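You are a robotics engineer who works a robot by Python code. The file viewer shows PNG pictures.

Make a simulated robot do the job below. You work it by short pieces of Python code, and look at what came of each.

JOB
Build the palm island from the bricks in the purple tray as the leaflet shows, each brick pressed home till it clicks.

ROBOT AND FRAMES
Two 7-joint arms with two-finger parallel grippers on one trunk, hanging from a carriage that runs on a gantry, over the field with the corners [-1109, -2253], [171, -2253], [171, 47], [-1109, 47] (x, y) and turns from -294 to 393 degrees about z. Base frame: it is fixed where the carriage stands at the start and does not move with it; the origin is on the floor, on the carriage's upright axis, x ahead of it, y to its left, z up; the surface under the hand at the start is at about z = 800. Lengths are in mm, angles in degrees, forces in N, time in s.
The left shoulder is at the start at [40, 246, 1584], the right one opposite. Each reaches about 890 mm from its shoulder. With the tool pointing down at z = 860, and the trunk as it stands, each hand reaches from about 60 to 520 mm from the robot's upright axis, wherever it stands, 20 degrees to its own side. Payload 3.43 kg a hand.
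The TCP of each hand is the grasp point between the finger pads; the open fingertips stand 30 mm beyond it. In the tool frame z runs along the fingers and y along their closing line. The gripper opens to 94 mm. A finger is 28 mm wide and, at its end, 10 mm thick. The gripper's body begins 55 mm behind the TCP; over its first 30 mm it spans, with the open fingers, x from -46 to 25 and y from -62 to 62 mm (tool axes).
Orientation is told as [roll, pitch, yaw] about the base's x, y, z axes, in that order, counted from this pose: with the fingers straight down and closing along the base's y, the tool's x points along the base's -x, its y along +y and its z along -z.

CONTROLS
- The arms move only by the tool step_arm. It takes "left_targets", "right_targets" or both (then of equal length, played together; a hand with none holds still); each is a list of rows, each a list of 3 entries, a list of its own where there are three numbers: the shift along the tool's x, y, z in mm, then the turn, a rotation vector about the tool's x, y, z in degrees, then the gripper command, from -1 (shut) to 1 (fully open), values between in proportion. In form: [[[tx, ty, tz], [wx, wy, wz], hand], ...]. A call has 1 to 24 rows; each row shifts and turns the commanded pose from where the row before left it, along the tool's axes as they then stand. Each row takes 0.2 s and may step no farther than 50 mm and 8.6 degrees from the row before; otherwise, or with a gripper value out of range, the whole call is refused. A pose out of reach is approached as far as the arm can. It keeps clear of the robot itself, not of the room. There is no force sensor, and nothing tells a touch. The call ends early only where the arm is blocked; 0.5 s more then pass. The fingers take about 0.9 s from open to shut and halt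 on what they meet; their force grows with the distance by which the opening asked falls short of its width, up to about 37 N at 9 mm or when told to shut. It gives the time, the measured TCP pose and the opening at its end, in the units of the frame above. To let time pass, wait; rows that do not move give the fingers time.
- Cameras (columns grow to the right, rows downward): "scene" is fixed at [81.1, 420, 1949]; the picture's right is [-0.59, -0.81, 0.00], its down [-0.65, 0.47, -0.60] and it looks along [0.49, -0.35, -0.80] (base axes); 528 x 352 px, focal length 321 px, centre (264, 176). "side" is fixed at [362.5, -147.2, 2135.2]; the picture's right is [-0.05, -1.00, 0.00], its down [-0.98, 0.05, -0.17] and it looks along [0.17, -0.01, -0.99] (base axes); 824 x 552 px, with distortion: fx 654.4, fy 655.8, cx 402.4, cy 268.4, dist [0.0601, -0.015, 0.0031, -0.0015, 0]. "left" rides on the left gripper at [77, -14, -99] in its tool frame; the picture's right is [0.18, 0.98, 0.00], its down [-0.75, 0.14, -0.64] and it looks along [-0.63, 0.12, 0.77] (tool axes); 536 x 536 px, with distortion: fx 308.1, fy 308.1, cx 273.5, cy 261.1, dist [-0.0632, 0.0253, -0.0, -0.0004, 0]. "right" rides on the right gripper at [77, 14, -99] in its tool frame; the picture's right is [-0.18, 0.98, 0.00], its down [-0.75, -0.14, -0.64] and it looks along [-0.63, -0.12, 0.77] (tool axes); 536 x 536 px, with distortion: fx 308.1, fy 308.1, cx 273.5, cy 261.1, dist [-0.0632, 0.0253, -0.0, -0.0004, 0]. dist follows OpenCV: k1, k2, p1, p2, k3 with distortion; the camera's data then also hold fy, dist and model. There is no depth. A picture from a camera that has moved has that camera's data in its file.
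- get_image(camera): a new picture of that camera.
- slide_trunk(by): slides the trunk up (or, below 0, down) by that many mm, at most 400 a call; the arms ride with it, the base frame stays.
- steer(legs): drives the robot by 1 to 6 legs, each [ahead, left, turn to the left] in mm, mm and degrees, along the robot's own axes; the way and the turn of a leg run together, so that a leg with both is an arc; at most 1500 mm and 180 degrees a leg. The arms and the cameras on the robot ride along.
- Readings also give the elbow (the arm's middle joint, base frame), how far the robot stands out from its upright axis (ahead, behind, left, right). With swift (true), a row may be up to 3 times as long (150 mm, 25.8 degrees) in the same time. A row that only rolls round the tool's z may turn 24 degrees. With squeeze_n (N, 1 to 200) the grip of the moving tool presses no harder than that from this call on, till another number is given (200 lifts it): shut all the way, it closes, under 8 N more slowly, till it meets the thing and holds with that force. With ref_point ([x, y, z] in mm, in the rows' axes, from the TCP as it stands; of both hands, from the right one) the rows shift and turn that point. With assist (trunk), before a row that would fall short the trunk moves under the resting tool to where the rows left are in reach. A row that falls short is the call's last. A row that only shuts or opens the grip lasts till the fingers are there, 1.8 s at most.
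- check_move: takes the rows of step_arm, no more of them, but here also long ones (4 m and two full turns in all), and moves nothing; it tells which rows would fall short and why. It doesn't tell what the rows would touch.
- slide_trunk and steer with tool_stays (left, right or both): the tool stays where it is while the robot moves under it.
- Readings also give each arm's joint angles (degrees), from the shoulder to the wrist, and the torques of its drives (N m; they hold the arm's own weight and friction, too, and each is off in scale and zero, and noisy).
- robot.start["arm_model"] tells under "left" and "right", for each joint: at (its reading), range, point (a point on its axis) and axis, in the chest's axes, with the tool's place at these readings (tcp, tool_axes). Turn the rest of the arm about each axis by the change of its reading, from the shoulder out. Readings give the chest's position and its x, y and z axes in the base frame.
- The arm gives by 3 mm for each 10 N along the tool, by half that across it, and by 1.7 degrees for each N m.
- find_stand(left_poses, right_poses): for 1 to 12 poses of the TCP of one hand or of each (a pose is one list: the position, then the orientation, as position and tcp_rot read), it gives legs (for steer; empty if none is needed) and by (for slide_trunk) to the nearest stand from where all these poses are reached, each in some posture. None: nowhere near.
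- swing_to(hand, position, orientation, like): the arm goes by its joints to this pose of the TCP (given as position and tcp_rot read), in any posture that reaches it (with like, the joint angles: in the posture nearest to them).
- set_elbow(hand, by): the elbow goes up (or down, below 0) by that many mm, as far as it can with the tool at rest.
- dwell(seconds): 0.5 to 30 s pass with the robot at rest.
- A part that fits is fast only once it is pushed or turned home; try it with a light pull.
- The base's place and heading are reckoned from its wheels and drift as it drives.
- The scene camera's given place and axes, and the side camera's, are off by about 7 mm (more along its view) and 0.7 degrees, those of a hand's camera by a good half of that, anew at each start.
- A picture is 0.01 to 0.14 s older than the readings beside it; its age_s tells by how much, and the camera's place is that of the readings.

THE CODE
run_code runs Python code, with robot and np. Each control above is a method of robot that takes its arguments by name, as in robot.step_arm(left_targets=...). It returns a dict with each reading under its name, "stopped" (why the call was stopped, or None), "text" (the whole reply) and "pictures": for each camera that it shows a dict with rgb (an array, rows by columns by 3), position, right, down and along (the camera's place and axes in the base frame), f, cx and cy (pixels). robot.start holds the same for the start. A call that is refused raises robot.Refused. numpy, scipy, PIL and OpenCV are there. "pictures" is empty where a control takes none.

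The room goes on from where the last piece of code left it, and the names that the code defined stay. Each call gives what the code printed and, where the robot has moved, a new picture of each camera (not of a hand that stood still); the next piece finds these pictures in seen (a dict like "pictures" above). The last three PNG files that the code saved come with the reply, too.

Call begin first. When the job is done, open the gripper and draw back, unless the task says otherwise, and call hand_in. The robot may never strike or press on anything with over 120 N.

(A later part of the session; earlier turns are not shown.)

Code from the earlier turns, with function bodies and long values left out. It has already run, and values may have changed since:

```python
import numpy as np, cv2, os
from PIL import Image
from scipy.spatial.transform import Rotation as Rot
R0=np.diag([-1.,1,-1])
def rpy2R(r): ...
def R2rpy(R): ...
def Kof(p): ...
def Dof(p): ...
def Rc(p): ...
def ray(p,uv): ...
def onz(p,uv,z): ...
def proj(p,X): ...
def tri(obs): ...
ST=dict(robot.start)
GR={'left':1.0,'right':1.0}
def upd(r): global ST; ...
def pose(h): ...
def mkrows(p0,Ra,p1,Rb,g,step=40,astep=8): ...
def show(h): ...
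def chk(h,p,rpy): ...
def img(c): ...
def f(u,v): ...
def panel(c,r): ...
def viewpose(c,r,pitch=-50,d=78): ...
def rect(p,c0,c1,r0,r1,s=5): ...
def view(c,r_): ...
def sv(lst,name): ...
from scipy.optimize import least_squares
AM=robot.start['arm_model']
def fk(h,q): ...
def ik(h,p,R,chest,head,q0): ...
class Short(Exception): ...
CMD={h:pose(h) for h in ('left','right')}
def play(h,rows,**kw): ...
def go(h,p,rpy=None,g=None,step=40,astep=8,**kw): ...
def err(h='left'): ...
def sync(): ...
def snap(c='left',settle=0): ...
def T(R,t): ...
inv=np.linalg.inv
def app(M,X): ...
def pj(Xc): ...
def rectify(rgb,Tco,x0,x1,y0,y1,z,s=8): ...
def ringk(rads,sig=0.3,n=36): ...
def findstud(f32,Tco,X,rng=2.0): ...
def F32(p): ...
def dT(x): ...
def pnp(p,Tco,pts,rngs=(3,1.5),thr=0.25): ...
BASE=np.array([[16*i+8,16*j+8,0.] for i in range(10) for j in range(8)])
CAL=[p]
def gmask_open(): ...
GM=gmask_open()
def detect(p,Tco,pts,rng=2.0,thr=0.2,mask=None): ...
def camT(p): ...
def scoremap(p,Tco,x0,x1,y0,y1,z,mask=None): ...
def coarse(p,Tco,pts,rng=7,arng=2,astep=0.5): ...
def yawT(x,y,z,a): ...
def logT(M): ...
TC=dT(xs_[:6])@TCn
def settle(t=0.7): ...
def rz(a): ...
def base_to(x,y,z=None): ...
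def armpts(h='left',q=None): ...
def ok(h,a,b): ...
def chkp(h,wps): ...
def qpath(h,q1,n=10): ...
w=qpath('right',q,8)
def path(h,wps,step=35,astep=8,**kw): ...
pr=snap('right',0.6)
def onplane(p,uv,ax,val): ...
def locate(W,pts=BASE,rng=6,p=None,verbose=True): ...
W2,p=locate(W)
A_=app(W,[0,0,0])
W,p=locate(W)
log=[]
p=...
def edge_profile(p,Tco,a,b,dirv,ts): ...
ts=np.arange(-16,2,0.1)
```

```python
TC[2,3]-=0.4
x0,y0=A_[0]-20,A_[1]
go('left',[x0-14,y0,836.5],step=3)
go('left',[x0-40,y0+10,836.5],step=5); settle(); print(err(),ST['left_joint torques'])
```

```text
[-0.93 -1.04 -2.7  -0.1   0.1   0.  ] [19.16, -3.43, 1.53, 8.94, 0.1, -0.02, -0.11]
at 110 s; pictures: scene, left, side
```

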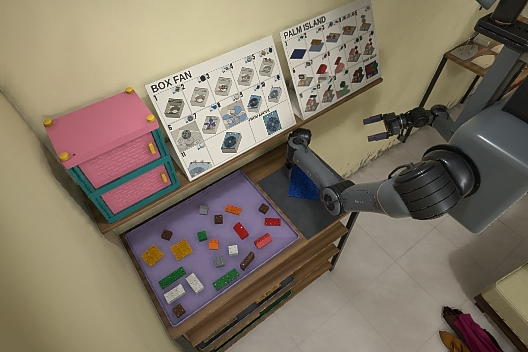

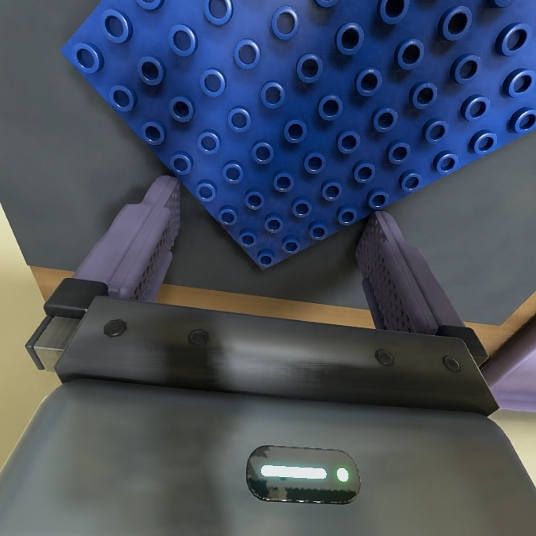

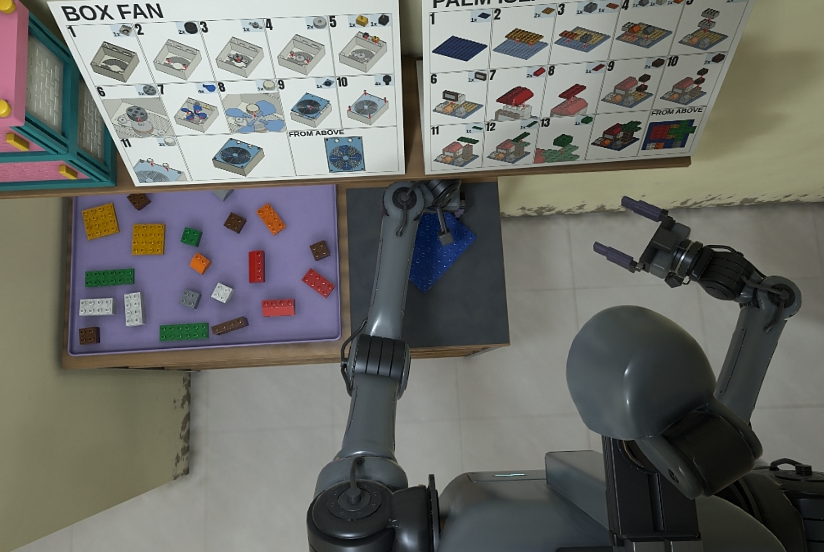

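```python
go('left',[x0-104,y0+38,837],step=6); settle(); print(err())
go('left',[x0-98,y0+38,838],step=3); go('left',[x0-98,y0+38,870],step=10)
go('left',[590,-180,875],step=15); settle()
W0=W.copy(); W0[:3,3]+=[-93,38,0]
p=snap()
Tw=T(p['tR'],p['tp'])@TC
Tc,b=coarse(p,inv(Tw)@W0,BASE,rng=7,arng=8,astep=1); print(b)
W,p=locate(Tw@Tc,p=p)
Image.fromarray(rectify(p['rgb'],p['Tcp'],-16,176,-16,144,0,6)).save('a.png')
```

```text
[ 0.77  0.16 -0.5  -0.1   0.2   0.  ]
[39.72 -2.   -0.33 -2.  ]
n 71 68 e 0.13 centre [ 571.73 -173.4   812.77] rot [ -0.04   0.   134.46]
at 118 s; pictures: scene, left, side, a.png
```

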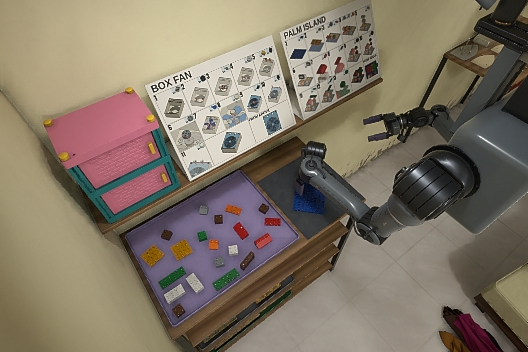

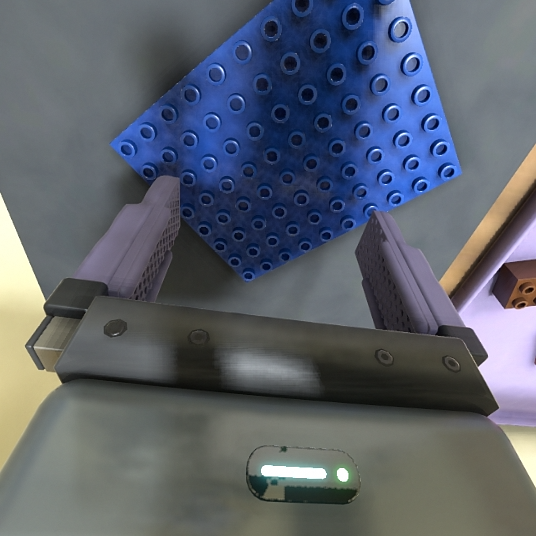

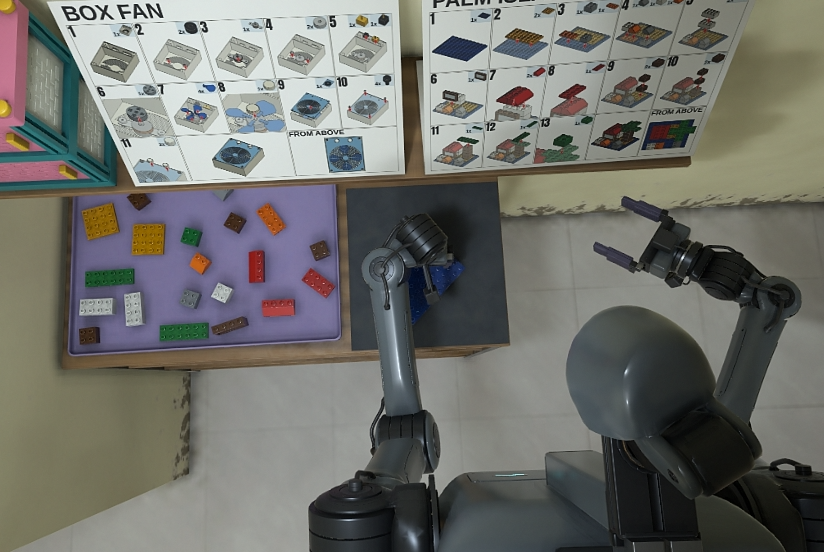

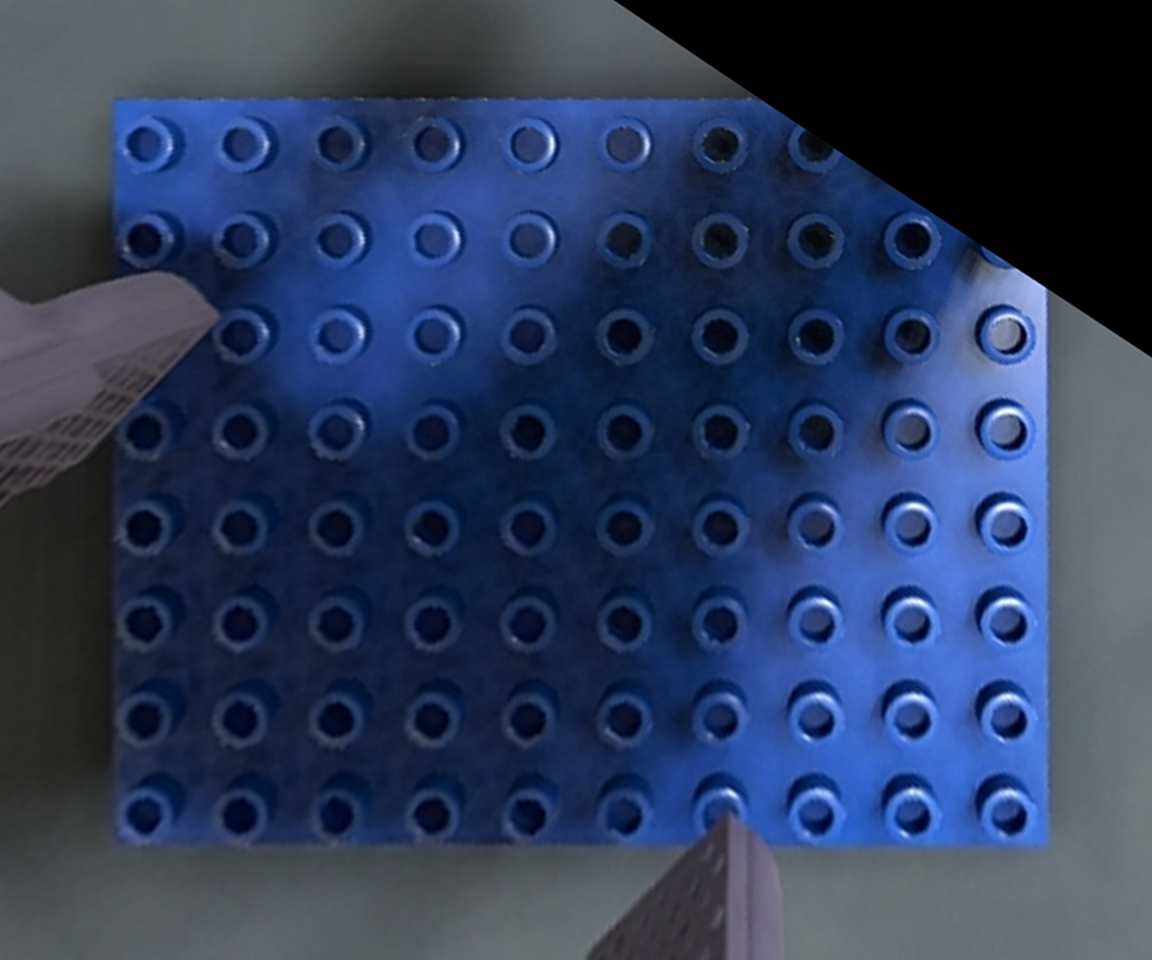

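```python
wb=w[::-1][1:-1]+[(np.array([560,-840,930.]),rpy2R([0,-15,0]))]
t=chkp('right',wb);print(t); assert 'every' in t
path('right',wb); show('right')
go('left',[590,-180,895],step=15)
base_to(150,20); show('left'); print(ST['chest position'],ST['right_position'],armpts()[3:6])
for a in ([640,360,862],[672,358,833],[715,458,833],[755,376,840],[766,207,840]): print(a,chk('left',a,[0,0,0])[:150])
```

```text
every row is in reach
right [559.0, -838.6, 932.1] [0.0, -15.0, -0.1] w 93.8 q [12.2, -5.0, 49.4, 102.1, -9.2, -96.7, -40.8] t 122.6
left [594.8, 155.0, 894.4] [-0.2, 0.1, -0.5] w 93.7 q [3.4, -5.0, -5.9, 98.5, -20.1, -103.3, 26.3] t 127.5
[151.2, 10.5, 1370.0] [557.1, -502.8, 932.6] [[ 245.69  222.43 1035.26]
 [ 526.96  189.67 1065.39]
 [ 594.98  155.48 1083.28]]
[640, 360, 862] every row is in reach
[672, 358, 833] every row is in reach
[715, 458, 833] every row is in reach
[755, 376, 840] every row is in reach
[766, 207, 840] every row is in reach
at 128 s; pictures: scene, right, left, side
```

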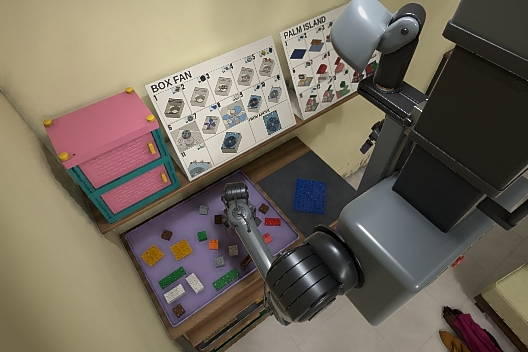

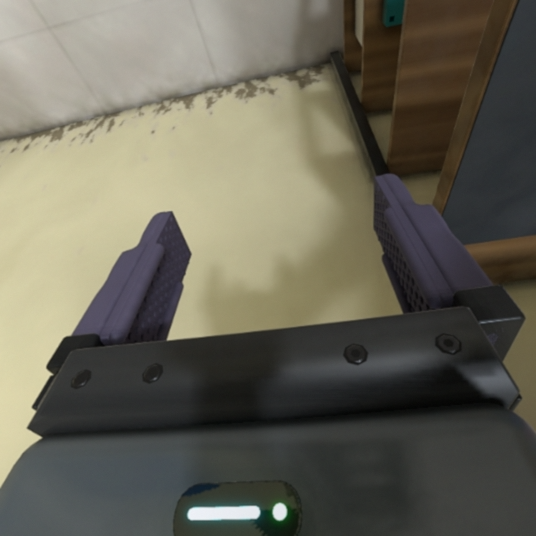

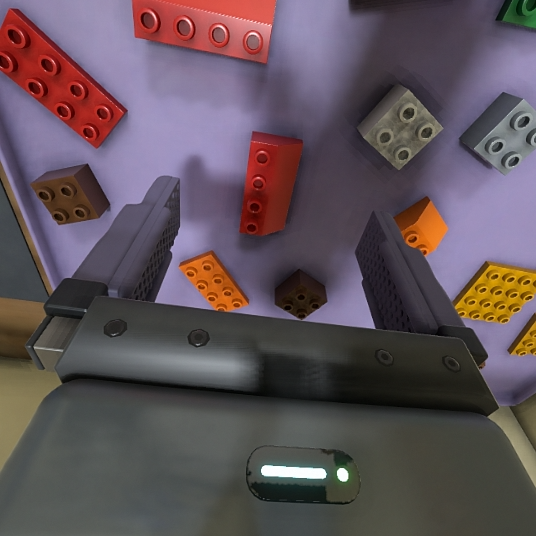

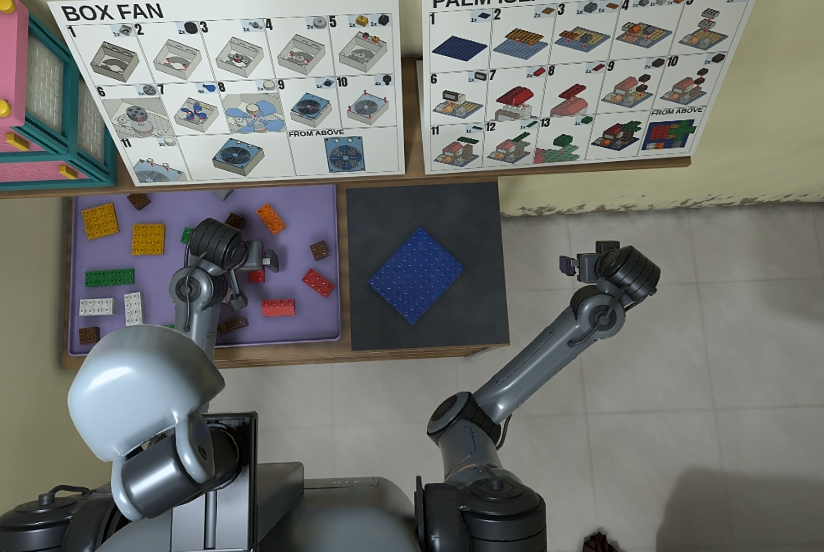

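```python
TV=[]
for a in ([600,280,895],[600,420,895],[520,420,900]):
    if ok('left',a,[0,0,0]): go('left',a,[0,0,0],step=25); TV.append(snap(settle=0.6)); show('left')
def camW(p): return T(p['tR'],p['tp'])@TC
def topmap(p,z,x0=420,x1=830,y0=-50,y1=540,s=2.5):
    ys=np.arange(y1,y0,-1/s);xs=np.arange(x1,x0,-1/s);Y,X=np.meshgrid(ys,xs)
    Xc=app(inv(camW(p)),np.stack([X,Y,np.full_like(X,z)],-1));uv=pj(Xc).astype(np.float32)
    bad=(np.abs(Xc[...,0]/Xc[...,2])>1.1)|(np.abs(Xc[...,1]/Xc[...,2])>1.1)|(Xc[...,2]<1)
    im=cv2.remap(p['rgb'],uv[...,0],uv[...,1],cv2.INTER_CUBIC)
    okm=cv2.remap((1-GM).astype(np.uint8),uv[...,0],uv[...,1],cv2.INTER_NEAREST)*~bad
    d=np.hypot(X-camW(p)[0,3],Y-camW(p)[1,3]); d[okm==0]=1e9
    return im,d
def mosaic(ps,z,name='a.png',**kw):
    L=[topmap(p,z,**kw) for p in ps];ds=np.array([l[1] for l in L]);k=ds.argmin(0)
    im=np.take_along_axis(np.array([l[0] for l in L]),k[None,...,None],0)[0];im[ds.min(0)>1e8]=0
    im=im.copy();s=kw.get('s',2.5);x1=kw.get('x1',830);y1=kw.get('y1',540)
    for x in range(400,850,50):
        r=int((x1-x)*s);cv2.line(im,(0,r),(12,r),(255,255,0));cv2.putText(im,str(x),(14,r+4),0,0.45,(255,255,0),1)
    for y in range(-300,600,50):
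        c=int((y1-y)*s);cv2.line(im,(c,0),(c,12),(255,255,0));cv2.putText(im,str(y),(c-12,26),0,0.45,(255,255,0),1)
    Image.fromarray(im).save(name)
q=dict(seen['left']); 
mosaic(TV,816)
```

```text
left [600.3, 279.0, 895.9] [0.2, -0.2, 0.0] w 93.7 q [6.3, -8.0, 19.2, 98.3, -40.6, -105.1, 22.1] t 130.3
[600, 420, 895] [0, 0, 0] left hand would fall short: row 1, 2 (row 1: the arm would meet the robot's body; short by 70.0 mm and 0.0 degrees; another posture of the arm reaches the last pose; with assist the robot looks for a place from which the rows are in reach)
[520, 420, 900] [0, 0, 0] left hand would fall short: row 1, 2 (row 1: the arm would meet the robot's body; short by 81.0 mm and 0.0 degrees; another posture of the arm reaches the last pose; with assist the robot looks for a place from which the rows are in reach)
at 130 s; pictures: scene, left, side, a.png
```

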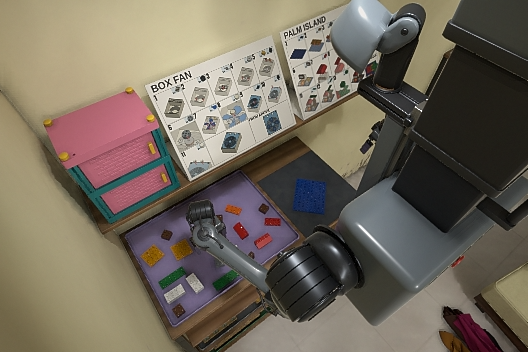

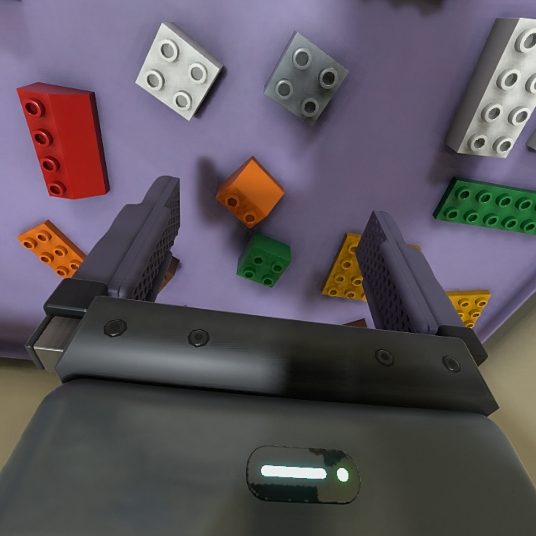

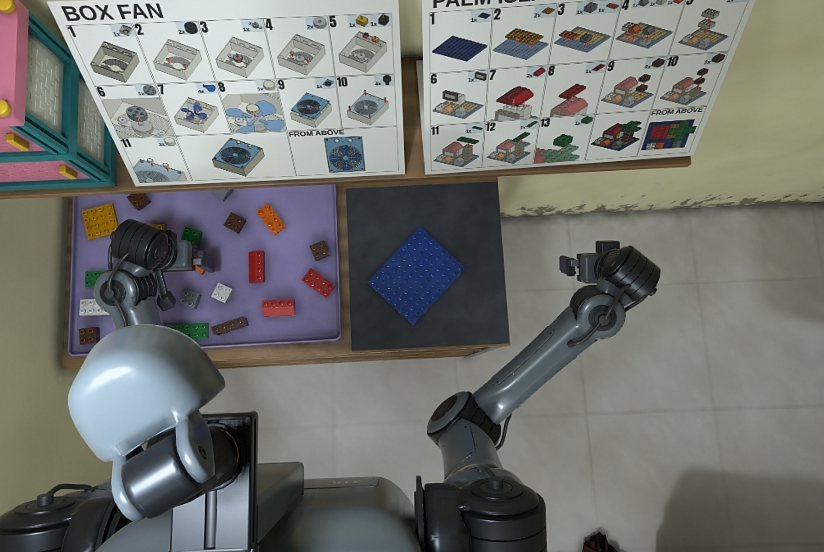

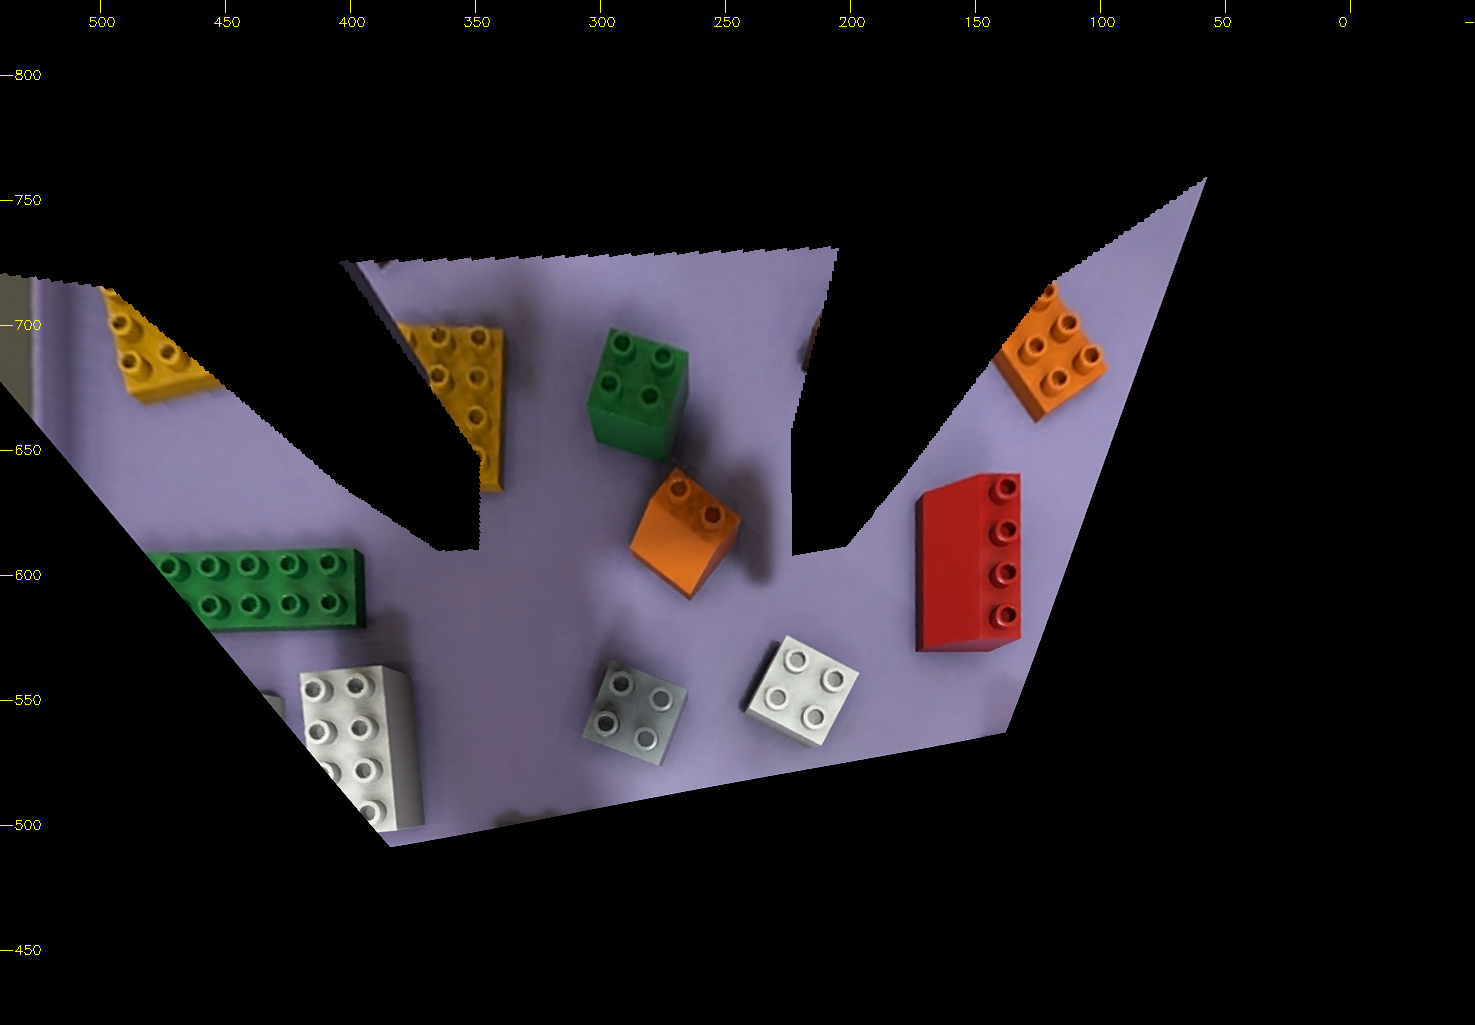

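```python
HS=4.0
def part(nx,ny,H,slope=False):
    st=[[16*i-8*(nx-1),16*j-8*(ny-1),0.] for i in range(1 if slope else nx) for j in range(ny)]
    return dict(nx=nx,ny=ny,H=H,slope=slope,studs=np.array(st))
PARTS={'p44':part(4,4,6.4),'p24':part(4,2,6.4),'p26':part(6,2,6.4),'b22':part(2,2,19.2),'b24':part(4,2,19.2),'s22':part(2,2,19.2,True),'s24':part(2,4,19.2,True),'win':part(4,1,38.4),'base':part(10,8,6.4)}
def corners(pt):
    a,b,H=pt['nx']*8-0.1,pt['ny']*8-0.1,pt['H']
    prof=[(-a,-HS-H),(a,-HS-H)]+([(a,-HS-H+4),(0,-HS)] if pt['slope'] else [(a,-HS)])+[(-a,-HS)]
    return [np.array([(x,s*b,z) for x,z in prof]) for s in(-1,1)]
def hullmask(m,Tc,P,grow=0):
    Xc=app(Tc,P)
    if Xc[:,2].min()<5: return
    uv=pj(Xc); h=cv2.convexHull(np.clip(uv,-2000,2500).astype(np.float32)).astype(np.int32)
    cv2.fillPoly(m,[h],1)
    if grow: cv2.polylines(m,[h],True,1,2*grow)
def box(x0,x1,y0,y1,z0,z1): return np.array([[x,y,z] for x in(x0,x1) for y in(y0,y1) for z in(z0,z1)],float)
def gmask(w):
    m=np.zeros((536,536),np.uint8);Ti=inv(TC)
    for s in(-1,1):
        hullmask(m,Ti,box(-14,14,s*w/2,s*(w/2+10),5,30),1)
        hullmask(m,Ti,box(-15,15,s*w/2,s*(w/2+16),-45,12),1)
    cv2.fillPoly(m,[np.array([[0,290],[95,294],[465,335],[536,345],[536,536],[0,536]])],1)
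    return m
def overlay(p,items,name='a.png',crop=(0,0,536,340),s=3,mask=True):
    x0,y0,x1,y1=crop
    im=cv2.resize(p['rgb'][y0:y1,x0:x1],None,fx=s,fy=s,interpolation=cv2.INTER_CUBIC)
    def P(Tc,X): return np.round(((pj(app(Tc,X))-[x0,y0]+0.5)*s-0.5)*16).astype(np.int32)
    def pl(Tc,X,col,closed=True): cv2.polylines(im,[P(Tc,X)],closed,col,1,cv2.LINE_AA,4)
    a=np.linspace(0,2*np.pi,20,endpoint=False);circ=np.c_[3.05*np.cos(a),3.05*np.sin(a),0*a]
    for Tc,pt,col in items:
        if isinstance(pt,dict):
            A,B=corners(pt);pl(Tc,A,col);pl(Tc,B,col)
            for u,v in zip(A,B): pl(Tc,np.array([u,v]),col,False)
            st=pt['studs']
        else: st=pt
        for X in st: pl(Tc,X+circ,col)
    if mask and 'mask' in p:
        mm=cv2.resize(p['mask'][y0:y1,x0:x1],None,fx=s,fy=s,interpolation=cv2.INTER_NEAREST)
        cs,_=cv2.findContours(mm,cv2.RETR_LIST,cv2.CHAIN_APPROX_SIMPLE);cv2.drawContours(im,cs,-1,(255,0,255),1)
    if name: Image.fromarray(im).save(name)
    return im
_snap0=snap
def snap(c='left',settle=0):
    p=_snap0(c,settle)
    if c=='left': p['mask']=gmask(p['w'])
    return p
def guard(p,R):
    ch=np.array(ST['chest position']);q,e,pts=ik('left',p,R,ch,0,np.array(ST['left_joint angles'],float).clip(np.array(AM['left']['range'])[:,0]+4,np.array(AM['left']['range'])[:,1]-4))
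    c=1e9
    for P,r,top in((pts[4],42,48),(pts[5],55,40)):
        c=min(c,max(670-(P[0]+r),1124-(P[2]+top)))
    return c,q
def gop(p,rpy=None,**kw):
    R=CMD['left'][1] if rpy is None else (rpy if np.ndim(rpy)==2 else rpy2R(rpy))
    p0=CMD['left'][0];p=np.array(p,float)
    if max(p[0],p0[0])>590:
        for s in ((0.33,0.66,1) if np.linalg.norm(p-p0)>30 else (1,)):
            c,q=guard(p0+(p-p0)*s,R)
            if c<6: raise Short('shelf clearance %.0f at %s'%(c,p0+(p-p0)*s))
    return go('left',p,R,**kw)
go('left',[600,290,878],step=15)
print(guard([665,370,875],R0),chk('left',[665,370,875],[0,0,0]))
gop([665,370,875],[0,0,0],step=20);p=snap(settle=0.6);show('left');print(armpts()[3:6])
B=yawT(667,371,815,0)
Tc,b=coarse(p,inv(camW(p))@B,PARTS['p44']['studs'],rng=7,arng=6,astep=1);print(b)
Tc,X,uv,e,d=pnp(p,Tc,PARTS['p44']['studs'],rngs=(2,1.2));B=camW(p)@Tc
print(len(X),np.median(e),B[:3,3],Rot.from_matrix(B[:3,:3]).as_euler('xyz',degrees=True))
overlay(p,[(Tc,PARTS['p44'],(0,255,255))]);
```

```text
(np.float64(18.999606289323765), array([ 18.24,   2.81,  21.66,  77.79, -35.69, -97.11,  14.02])) every row is in reach
left [664.4, 369.9, 872.4] [0.2, -0.2, 0.0] w 93.7 q [17.8, 3.1, 23.1, 78.0, -38.5, -96.9, 16.3] t 134.2
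[[ 326.28  284.42 1057.07]
 [ 590.36  390.9  1053.47]
 [ 664.88  369.17 1062.95]]
[ 9.28 -2.    4.67  3.5 ]
16 0.07688236744033253 [672.51 374.73 813.41] [ 0.11 -0.27 -1.9 ]
at 134 s; pictures: scene, left, side, a.png
```

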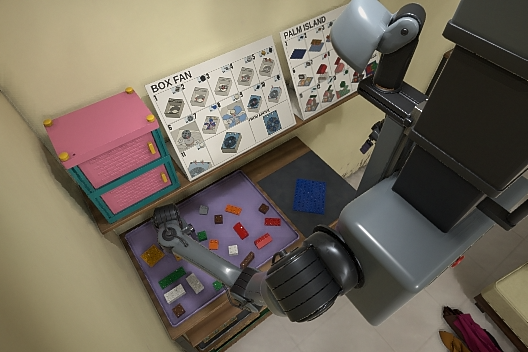

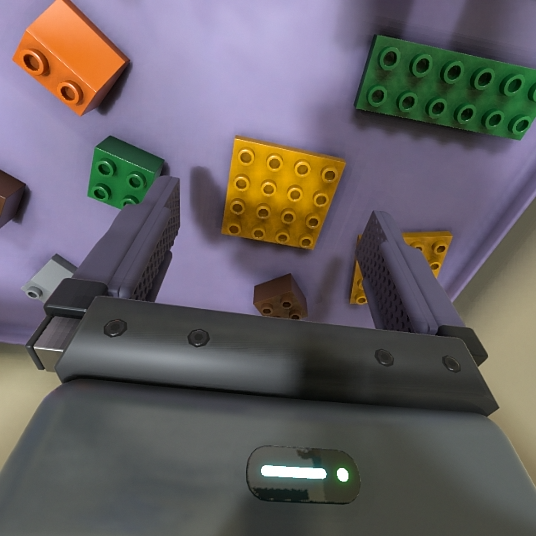

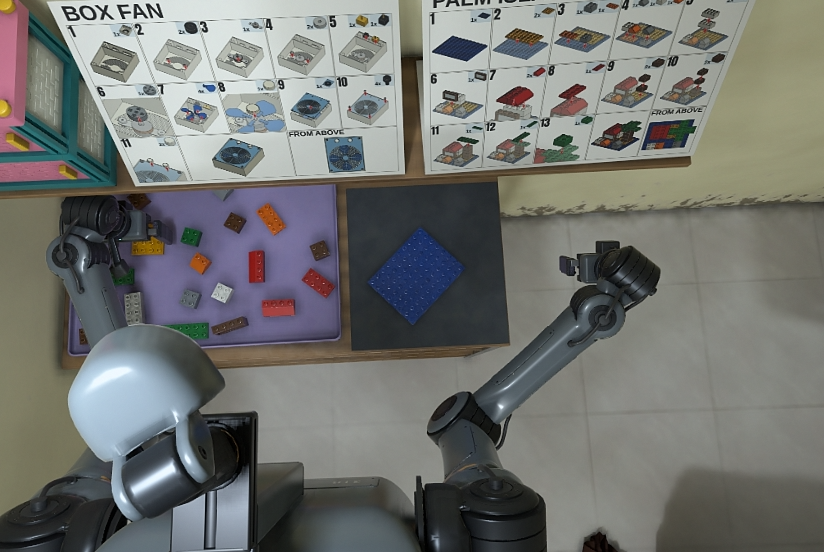

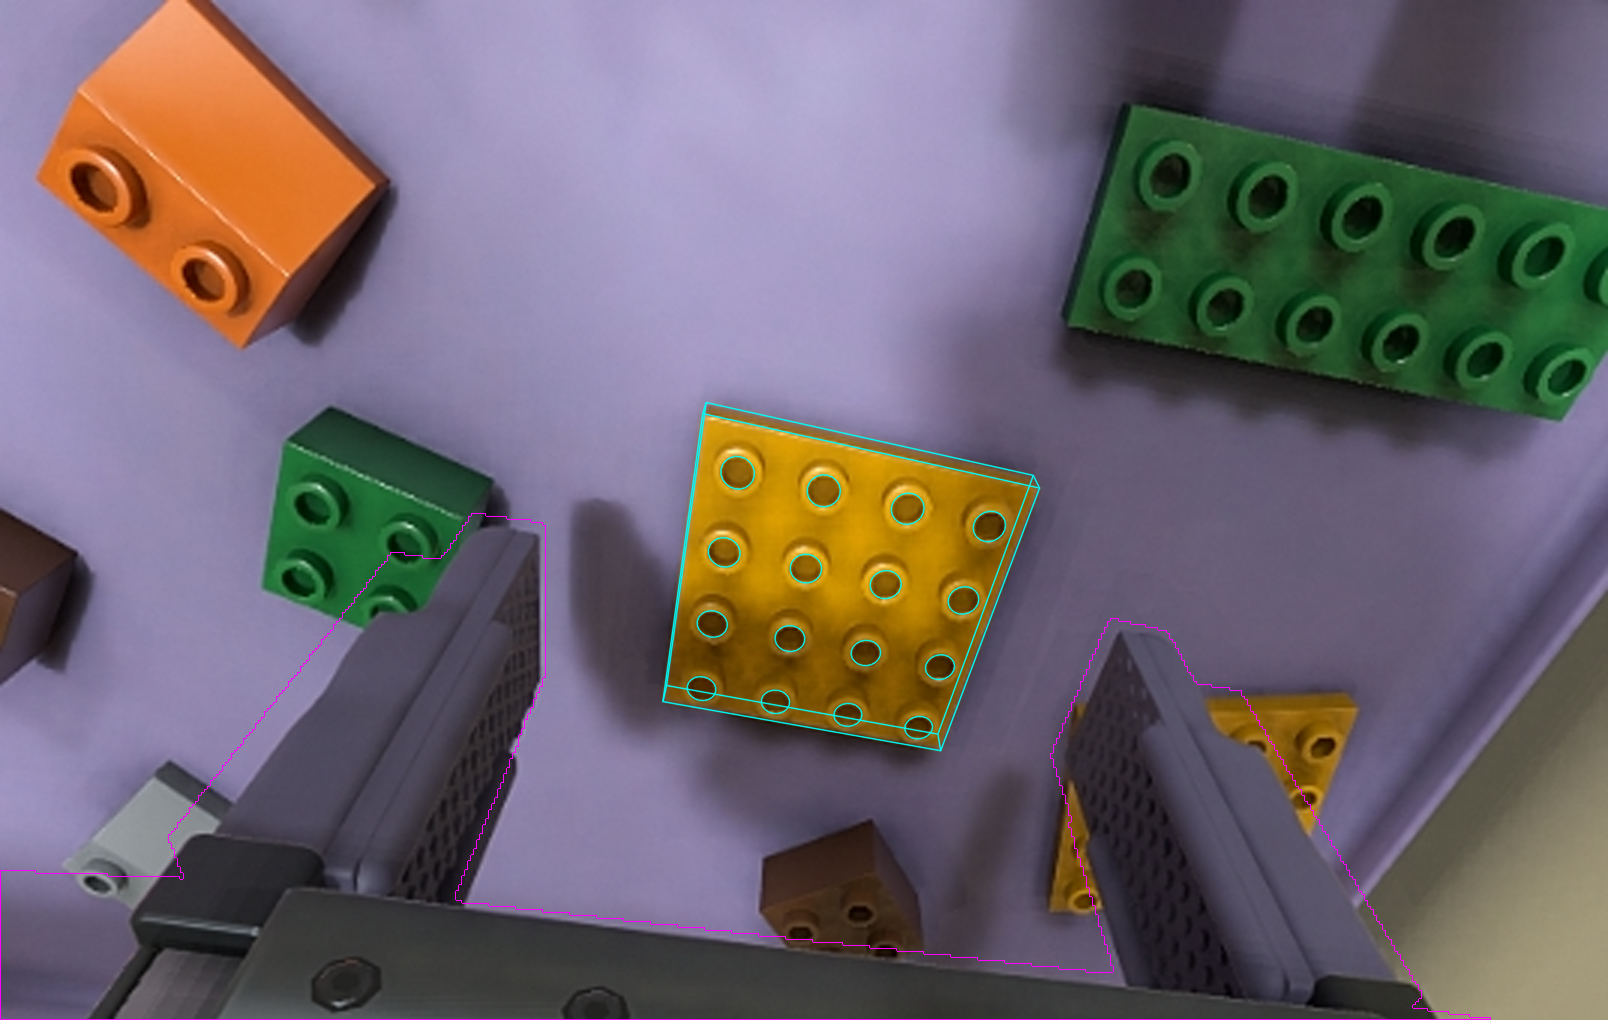

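```python
def fit(p,Tc0,pts,sig=(9,9,9,9,9,9),rngs=(2,1.2),thr=0.25,px=0.12,Tinit=None):
    pts=np.array(pts,float);sig=np.array(sig,float);Tc=Tc0 if Tinit is None else Tinit
    c=T(np.eye(3),pts.mean(0));ci=inv(c)
    for rng in rngs:
        d=detect(p,Tc,pts,rng,thr)
        if len(d)<1: raise Short('no studs')
        X=pts[[a[0] for a in d]];uv=np.array([a[1] for a in d])
        def res(x):
            e=(pj(app(Tc0@c@dT(x)@ci,X))-uv)/px;n=np.linalg.norm(e,axis=1,keepdims=True)+1e-9
            return np.r_[(e*np.sqrt(9*np.log1p(n*n/9))/n).ravel(),x/sig]
        x0=logT(ci@inv(Tc0)@Tc@c)
        x0=least_squares(lambda x:np.r_[((pj(app(Tc0@c@dT(x)@ci,X))-uv)/px).ravel(),x/sig],x0,loss='soft_l1',f_scale=3).x
        s=least_squares(res,x0);Tc=Tc0@c@dT(s.x)@ci
    e=np.linalg.norm(pj(app(Tc,X))-uv,axis=1)
    return Tc,dict(n=len(e),good=int((e<0.6).sum()),med=round(float(np.median(e)),2),sd=np.sqrt(np.diag(inv(s.jac.T@s.jac))),x=s.x,X=X,uv=uv,e=e)
def yaw_of(R): return np.degrees(np.arctan2(R[1,0],R[0,0]))
def eul(M): return Rot.from_matrix(M[:3,:3]).as_euler('xyz',degrees=True)
FLOOR=803.0
def wcmd(w): return float(np.clip(w/93.7*2-1,-1,1))
def grip(g,h='left',**kw):
    GR[h]=g; r=play(h,[[[0,0,0],[0,0,0],float(g)]],**kw); return r
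def rel(dx=0,dy=0,dz=0,dyaw=0,step=10):
    p,R=CMD['left']; return gop(p+[dx,dy,dz],rz(dyaw)@R,step=step,astep=6)
def see_part(B,pt,search=False,zs=0.7,p=None,st=0.6):
    p=snap(settle=st) if p is None else p
    B0=yawT(B[0,3],B[1,3],FLOOR+pt['H']+HS,yaw_of(B))
    Tc=inv(camW(p))@B0;Ti=None
    if search: Ti,b=coarse(p,Tc,pt['studs'],rng=search[0],arng=search[1],astep=2)
    Tc,inf=fit(p,Tc,pt['studs'],sig=(9,9,zs,0.15,0.15,20),Tinit=Ti,rngs=(2.5,1.2))
    p['Tcb']=Tc;return camW(p)@Tc,p,inf
def pick_err(B,p,pt,ga,tip,gx=0,gy=0):
    # wanted: tool yaw = brick yaw+ga, tip centre at brick-frame (gx,gy), tip above brick bottom
    want=app(B,[gx,gy,-HS-pt['H']+tip]);have=app(T(p['tR'],p['tp']),[0,0,30])
    dy=(yaw_of(B)+ga-yaw_of(p['tR']@R0)+180)%360-180
    return want-have,dy
def approach(B,pt,ga,tip,gx=0,gy=0,op=14,tol=0.35):
    wd=(pt['ny'] if abs(np.cos(np.radians(ga)))>0.7 else pt['nx'])*16
    grip(wcmd(min(93.7,wd+op)))
    for tp_ in (pt['H']+HS+6,tip+3.0,tip,tip,tip):
        B,p,inf=see_part(B,pt);d,dy=pick_err(B,p,pt,ga,tp_,gx,gy)
        print('tip',tp_,'d',d,round(dy,2),inf['good'],inf['n'],inf['med'],'z',B[2,3].round(2))
        if inf['good']<min(len(pt['studs']),max(2,len(pt['studs'])//2)): raise Short('poor fit')
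        if tp_==tip and abs(d[2])<tol and np.hypot(*d[:2])<0.7 and abs(dy)<0.5: break
        if np.hypot(*d[:2])>2 or abs(dy)>2:
            if tp_<pt['H']+HS and np.hypot(*d[:2])>5: raise Short('large error')
            rel(d[0],d[1],max(d[2],0),dy); rel(0,0,min(d[2],0),step=4)
        else: rel(*d,dy,step=4)
    else:
        B,p,inf=see_part(B,pt);d,dy=pick_err(B,p,pt,ga,tip,gx,gy);print('end d',d,round(dy,2))
    return B,p
pt=PARTS['p44']
B,p=approach(B,pt,0,2.0)
overlay(p,[(p['Tcb'],pt,(0,255,255))]);show('left')
```

```text
tip 16.4 d [  6.9    4.62 -24.4 ] -1.9 0 9 1.48 z 813.4
Traceback (most recent call last):
  File "code42", line 53, in <module>
    B,p=approach(B,pt,0,2.0)
        ~~~~~~~~^^^^^^^^^^^^
  File "code42", line 43, in approach
    if inf['good']<min(len(pt['studs']),max(2,len(pt['studs'])//2)): raise Short('poor fit')
                                                                     ^^^^^^^^^^^^^^^^^^^^^^^
Short: poor fit
at 136 s; pictures: scene, left, side
```

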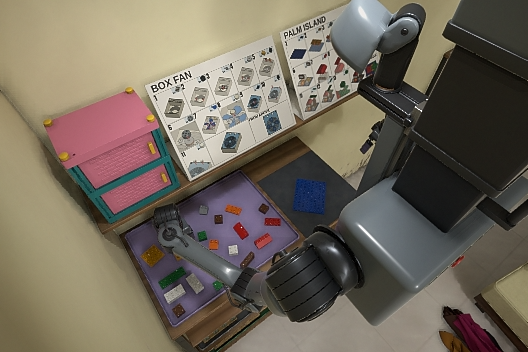

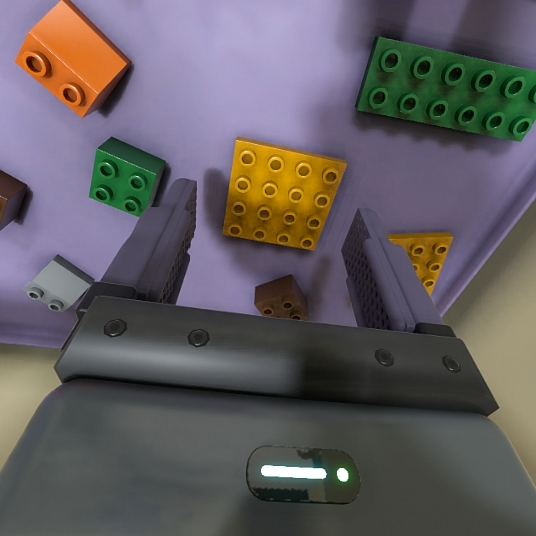

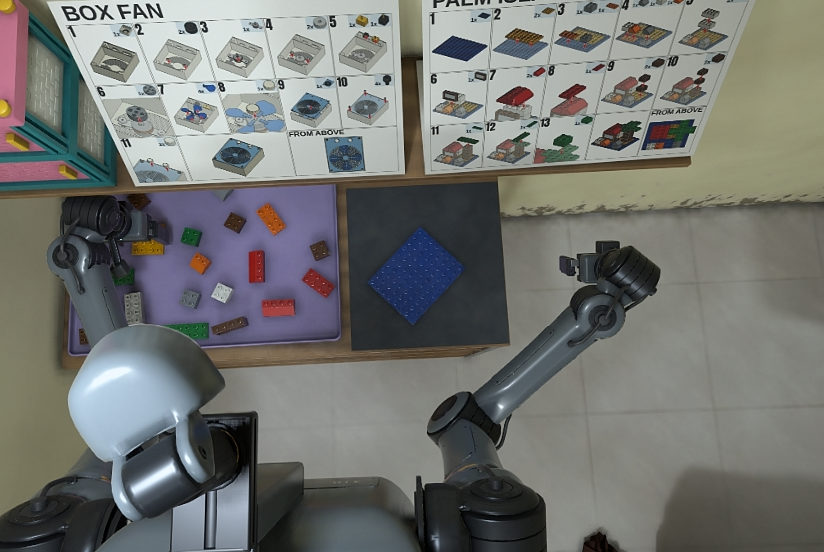

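```python
def fit(p,Tc0,pts,sig=(9,9,9,9,9,9),rngs=(2,1.2),thr=0.25,px=0.12,Tinit=None,dets=None):
    pts=np.array(pts,float);sig=np.array(sig,float);Tc=Tc0 if Tinit is None else Tinit
    c=T(np.eye(3),pts.mean(0));ci=inv(c)
    for rng in rngs:
        if dets is None:
            d=detect(p,Tc,pts,rng,thr)
            if len(d)<1: raise Short('no studs')
            X=pts[[a[0] for a in d]];uv=np.array([a[1] for a in d])
        else: X,uv=dets
        x0=logT(ci@inv(Tc0)@Tc@c)
        def res(y,k):
            x=x0+y
            e=(pj(app(Tc0@c@dT(x)@ci,X))-uv)/px;n=np.linalg.norm(e,axis=1,keepdims=True)+1e-6
            return np.r_[(e*np.sqrt(k*k*np.log1p(n*n/k/k))/n).ravel(),x/sig]
        for k in (15,3):
            s=least_squares(res,np.zeros(6),args=(k,),method='lm');x0=x0+s.x
        Tc=Tc0@c@dT(x0)@ci
    e=np.linalg.norm(pj(app(Tc,X))-uv,axis=1)
    return Tc,dict(n=len(e),good=int((e<0.6).sum()),med=round(float(np.median(e)),2),sd=np.sqrt(np.diag(inv(s.jac.T@s.jac))),x=x0,X=X,uv=uv,e=e)
B,p=approach(B,pt,0,2.0)
overlay(p,[(p['Tcb'],pt,(0,255,255))]);show('left')
```

```text
tip 16.4 d [  8.65   5.55 -23.07] -1.93 16 16 0.08 z 814.73
tip 5.0 d [ -0.    -0.54 -13.02] -0.05 16 16 0.07 z 815.18
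tip 2.0 d [ 0.61 -0.94 -2.94] -0.03 16 16 0.07 z 814.36
tip 2.0 d [-1.24  1.12 -0.16] -0.05 16 16 0.08 z 814.54
tip 2.0 d [-0.13  0.24 -0.21] -0.03 16 16 0.08 z 814.29
left [672.4, 373.9, 836.1] [0.2, -0.1, -1.9] w 78.0 q [18.6, 7.2, 18.3, 69.4, -36.5, -88.9, 15.9] t 143.5
at 143 s; pictures: scene, left, side, a.png
```

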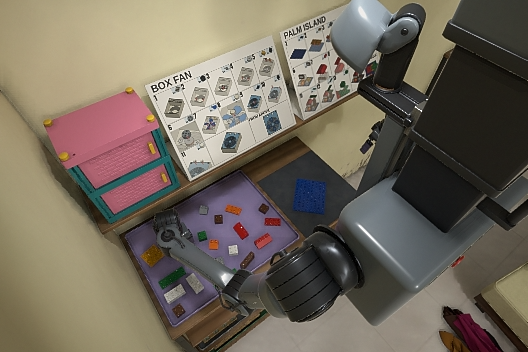

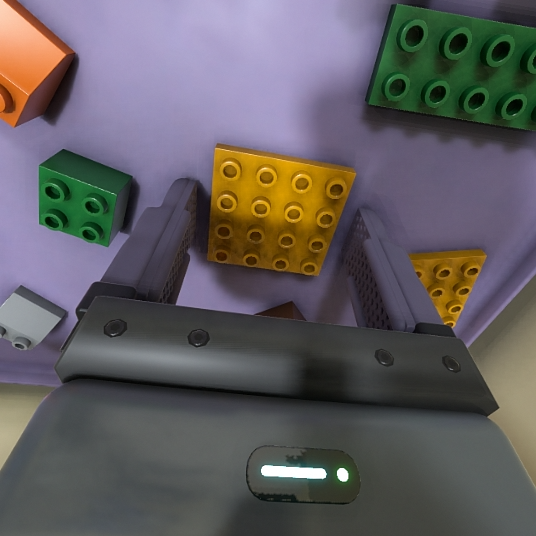

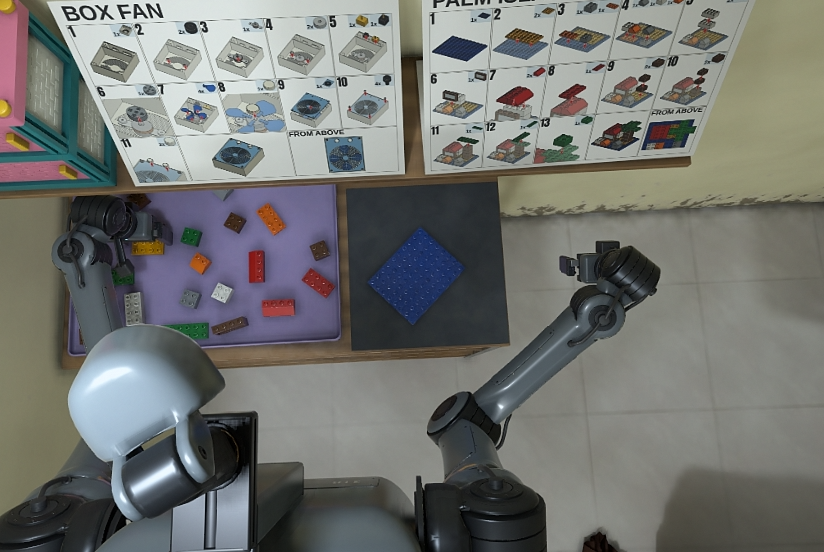

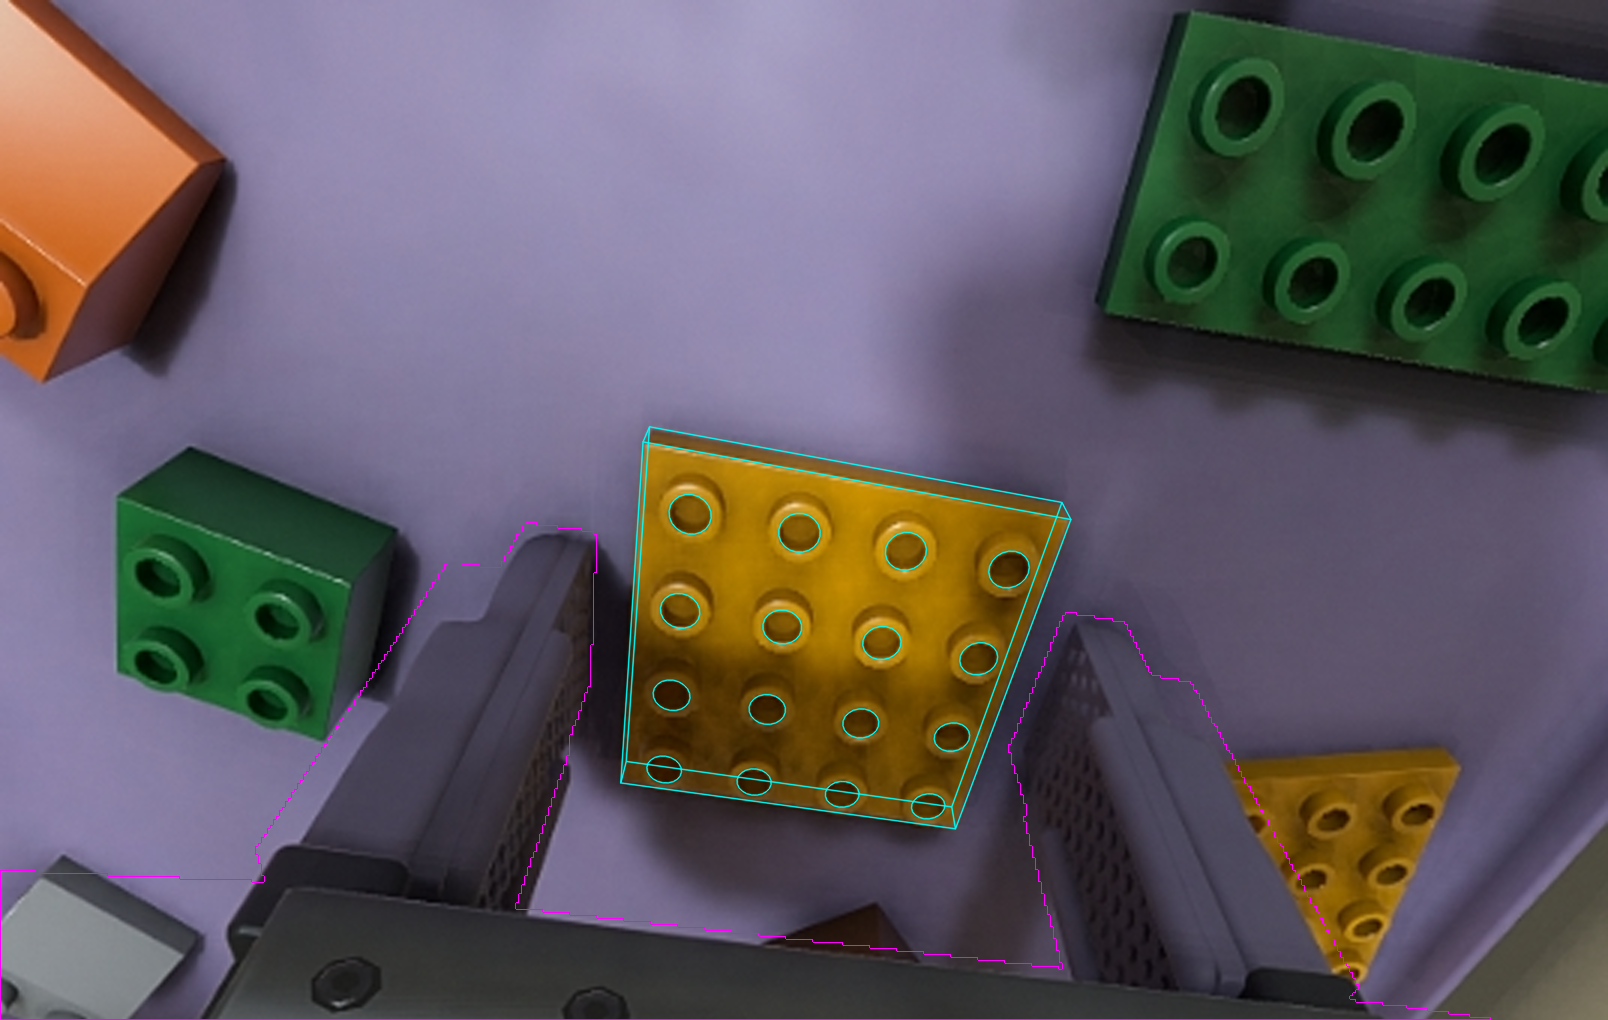

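```python
FLOOR=804.0
def see_held(Ttb,pt,p=None,sig=(2,2,1.5,3,3,3),st=0.4):
    p=snap(settle=st) if p is None else p
    Tc,inf=fit(p,inv(TC)@Ttb,pt['studs'],sig=sig,rngs=(2.5,1.2))
    M=TC@Tc;p['Tcb']=Tc
    print('held: pos',M[:3,3],'rot',Rot.from_matrix(R0@M[:3,:3]).as_euler('xyz',degrees=True),'w',p['w'],inf['good'],inf['n'],inf['med'],'sd',inf['sd'])
    return M,p
Ttb=TC@p['Tcb'];print(Ttb[:3,3])
grip(-1)
Ttb,p=see_held(Ttb,pt)
rel(dz=10,step=4); Ttb,p=see_held(Ttb,pt)
rel(dz=28,step=8); Ttb,p=see_held(Ttb,pt)
overlay(p,[(p['Tcb'],pt,(0,255,255))]);show('left')
```

```text
[ 0.14  0.27 21.81]
Traceback (most recent call last):
  File "code44", line 11, in <module>
    Ttb,p=see_held(Ttb,pt)
          ~~~~~~~~^^^^^^^^
  File "code44", line 4, in see_held
    p=snap(settle=st) if p is None else p
      ~~~~^^^^^^^^^^^
  File "code41", line 45, in snap
    p=_snap0(c,settle)
  File "code18", line 3, in snap
    if settle: upd(robot.dwell(seconds=settle))
                   ~~~~~~~~~~~^^^^^^^^^^^^^^^^
Refused: 0.4 is not a number from 0.5 to 30
at 145 s; pictures: scene, left, side
```

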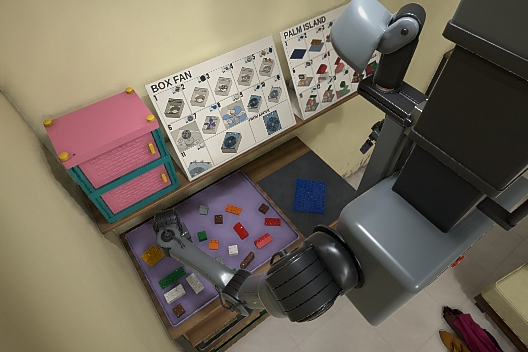

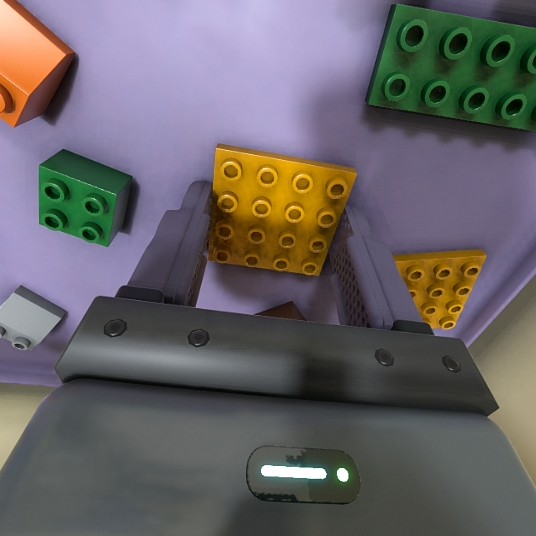

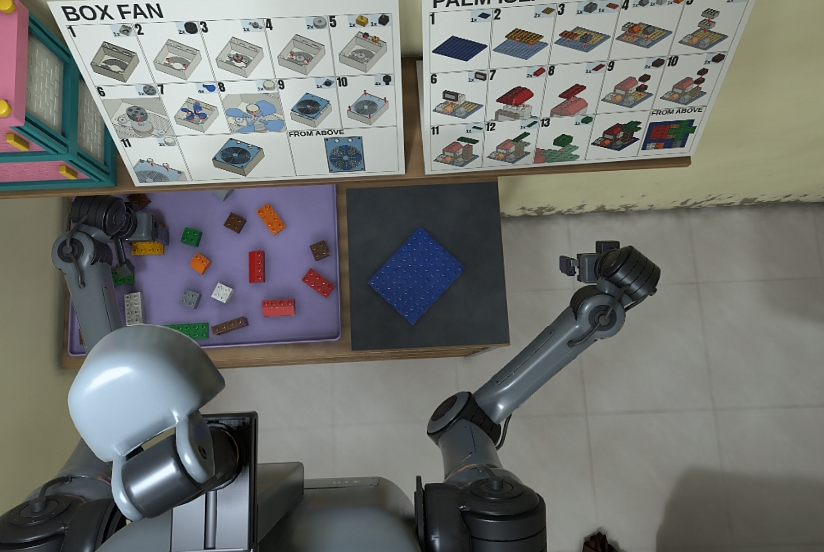

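```python
see_held.__defaults__=(None,(2,2,1.5,3,3,3),0.5)
Ttb,p=see_held(Ttb,pt)
rel(dz=10,step=4); Ttb,p=see_held(Ttb,pt)
rel(dz=28,step=8); Ttb,p=see_held(Ttb,pt)
overlay(p,[(p['Tcb'],pt,(0,255,255))],crop=(130,100,430,330),s=4);show('left')
```

```text
held: pos [ 0.13  0.63 21.84] rot [-0.39 -0.11 -0.04] w 62.8 14 14 0.07 sd [0.07 0.02 0.12 0.13 0.12 0.05]
held: pos [ 0.16  0.62 21.79] rot [-0.42 -0.1  -0.08] w 62.8 14 14 0.07 sd [0.07 0.02 0.12 0.13 0.12 0.05]
held: pos [ 0.15  0.62 21.83] rot [-0.35 -0.05 -0.06] w 62.8 14 14 0.07 sd [0.07 0.02 0.12 0.13 0.12 0.05]
left [672.2, 374.6, 873.1] [0.2, -0.1, -1.9] w 62.8 q [19.0, 4.1, 22.8, 75.9, -38.4, -96.1, 14.5] t 148.2
at 148 s; pictures: scene, left, side, a.png
```

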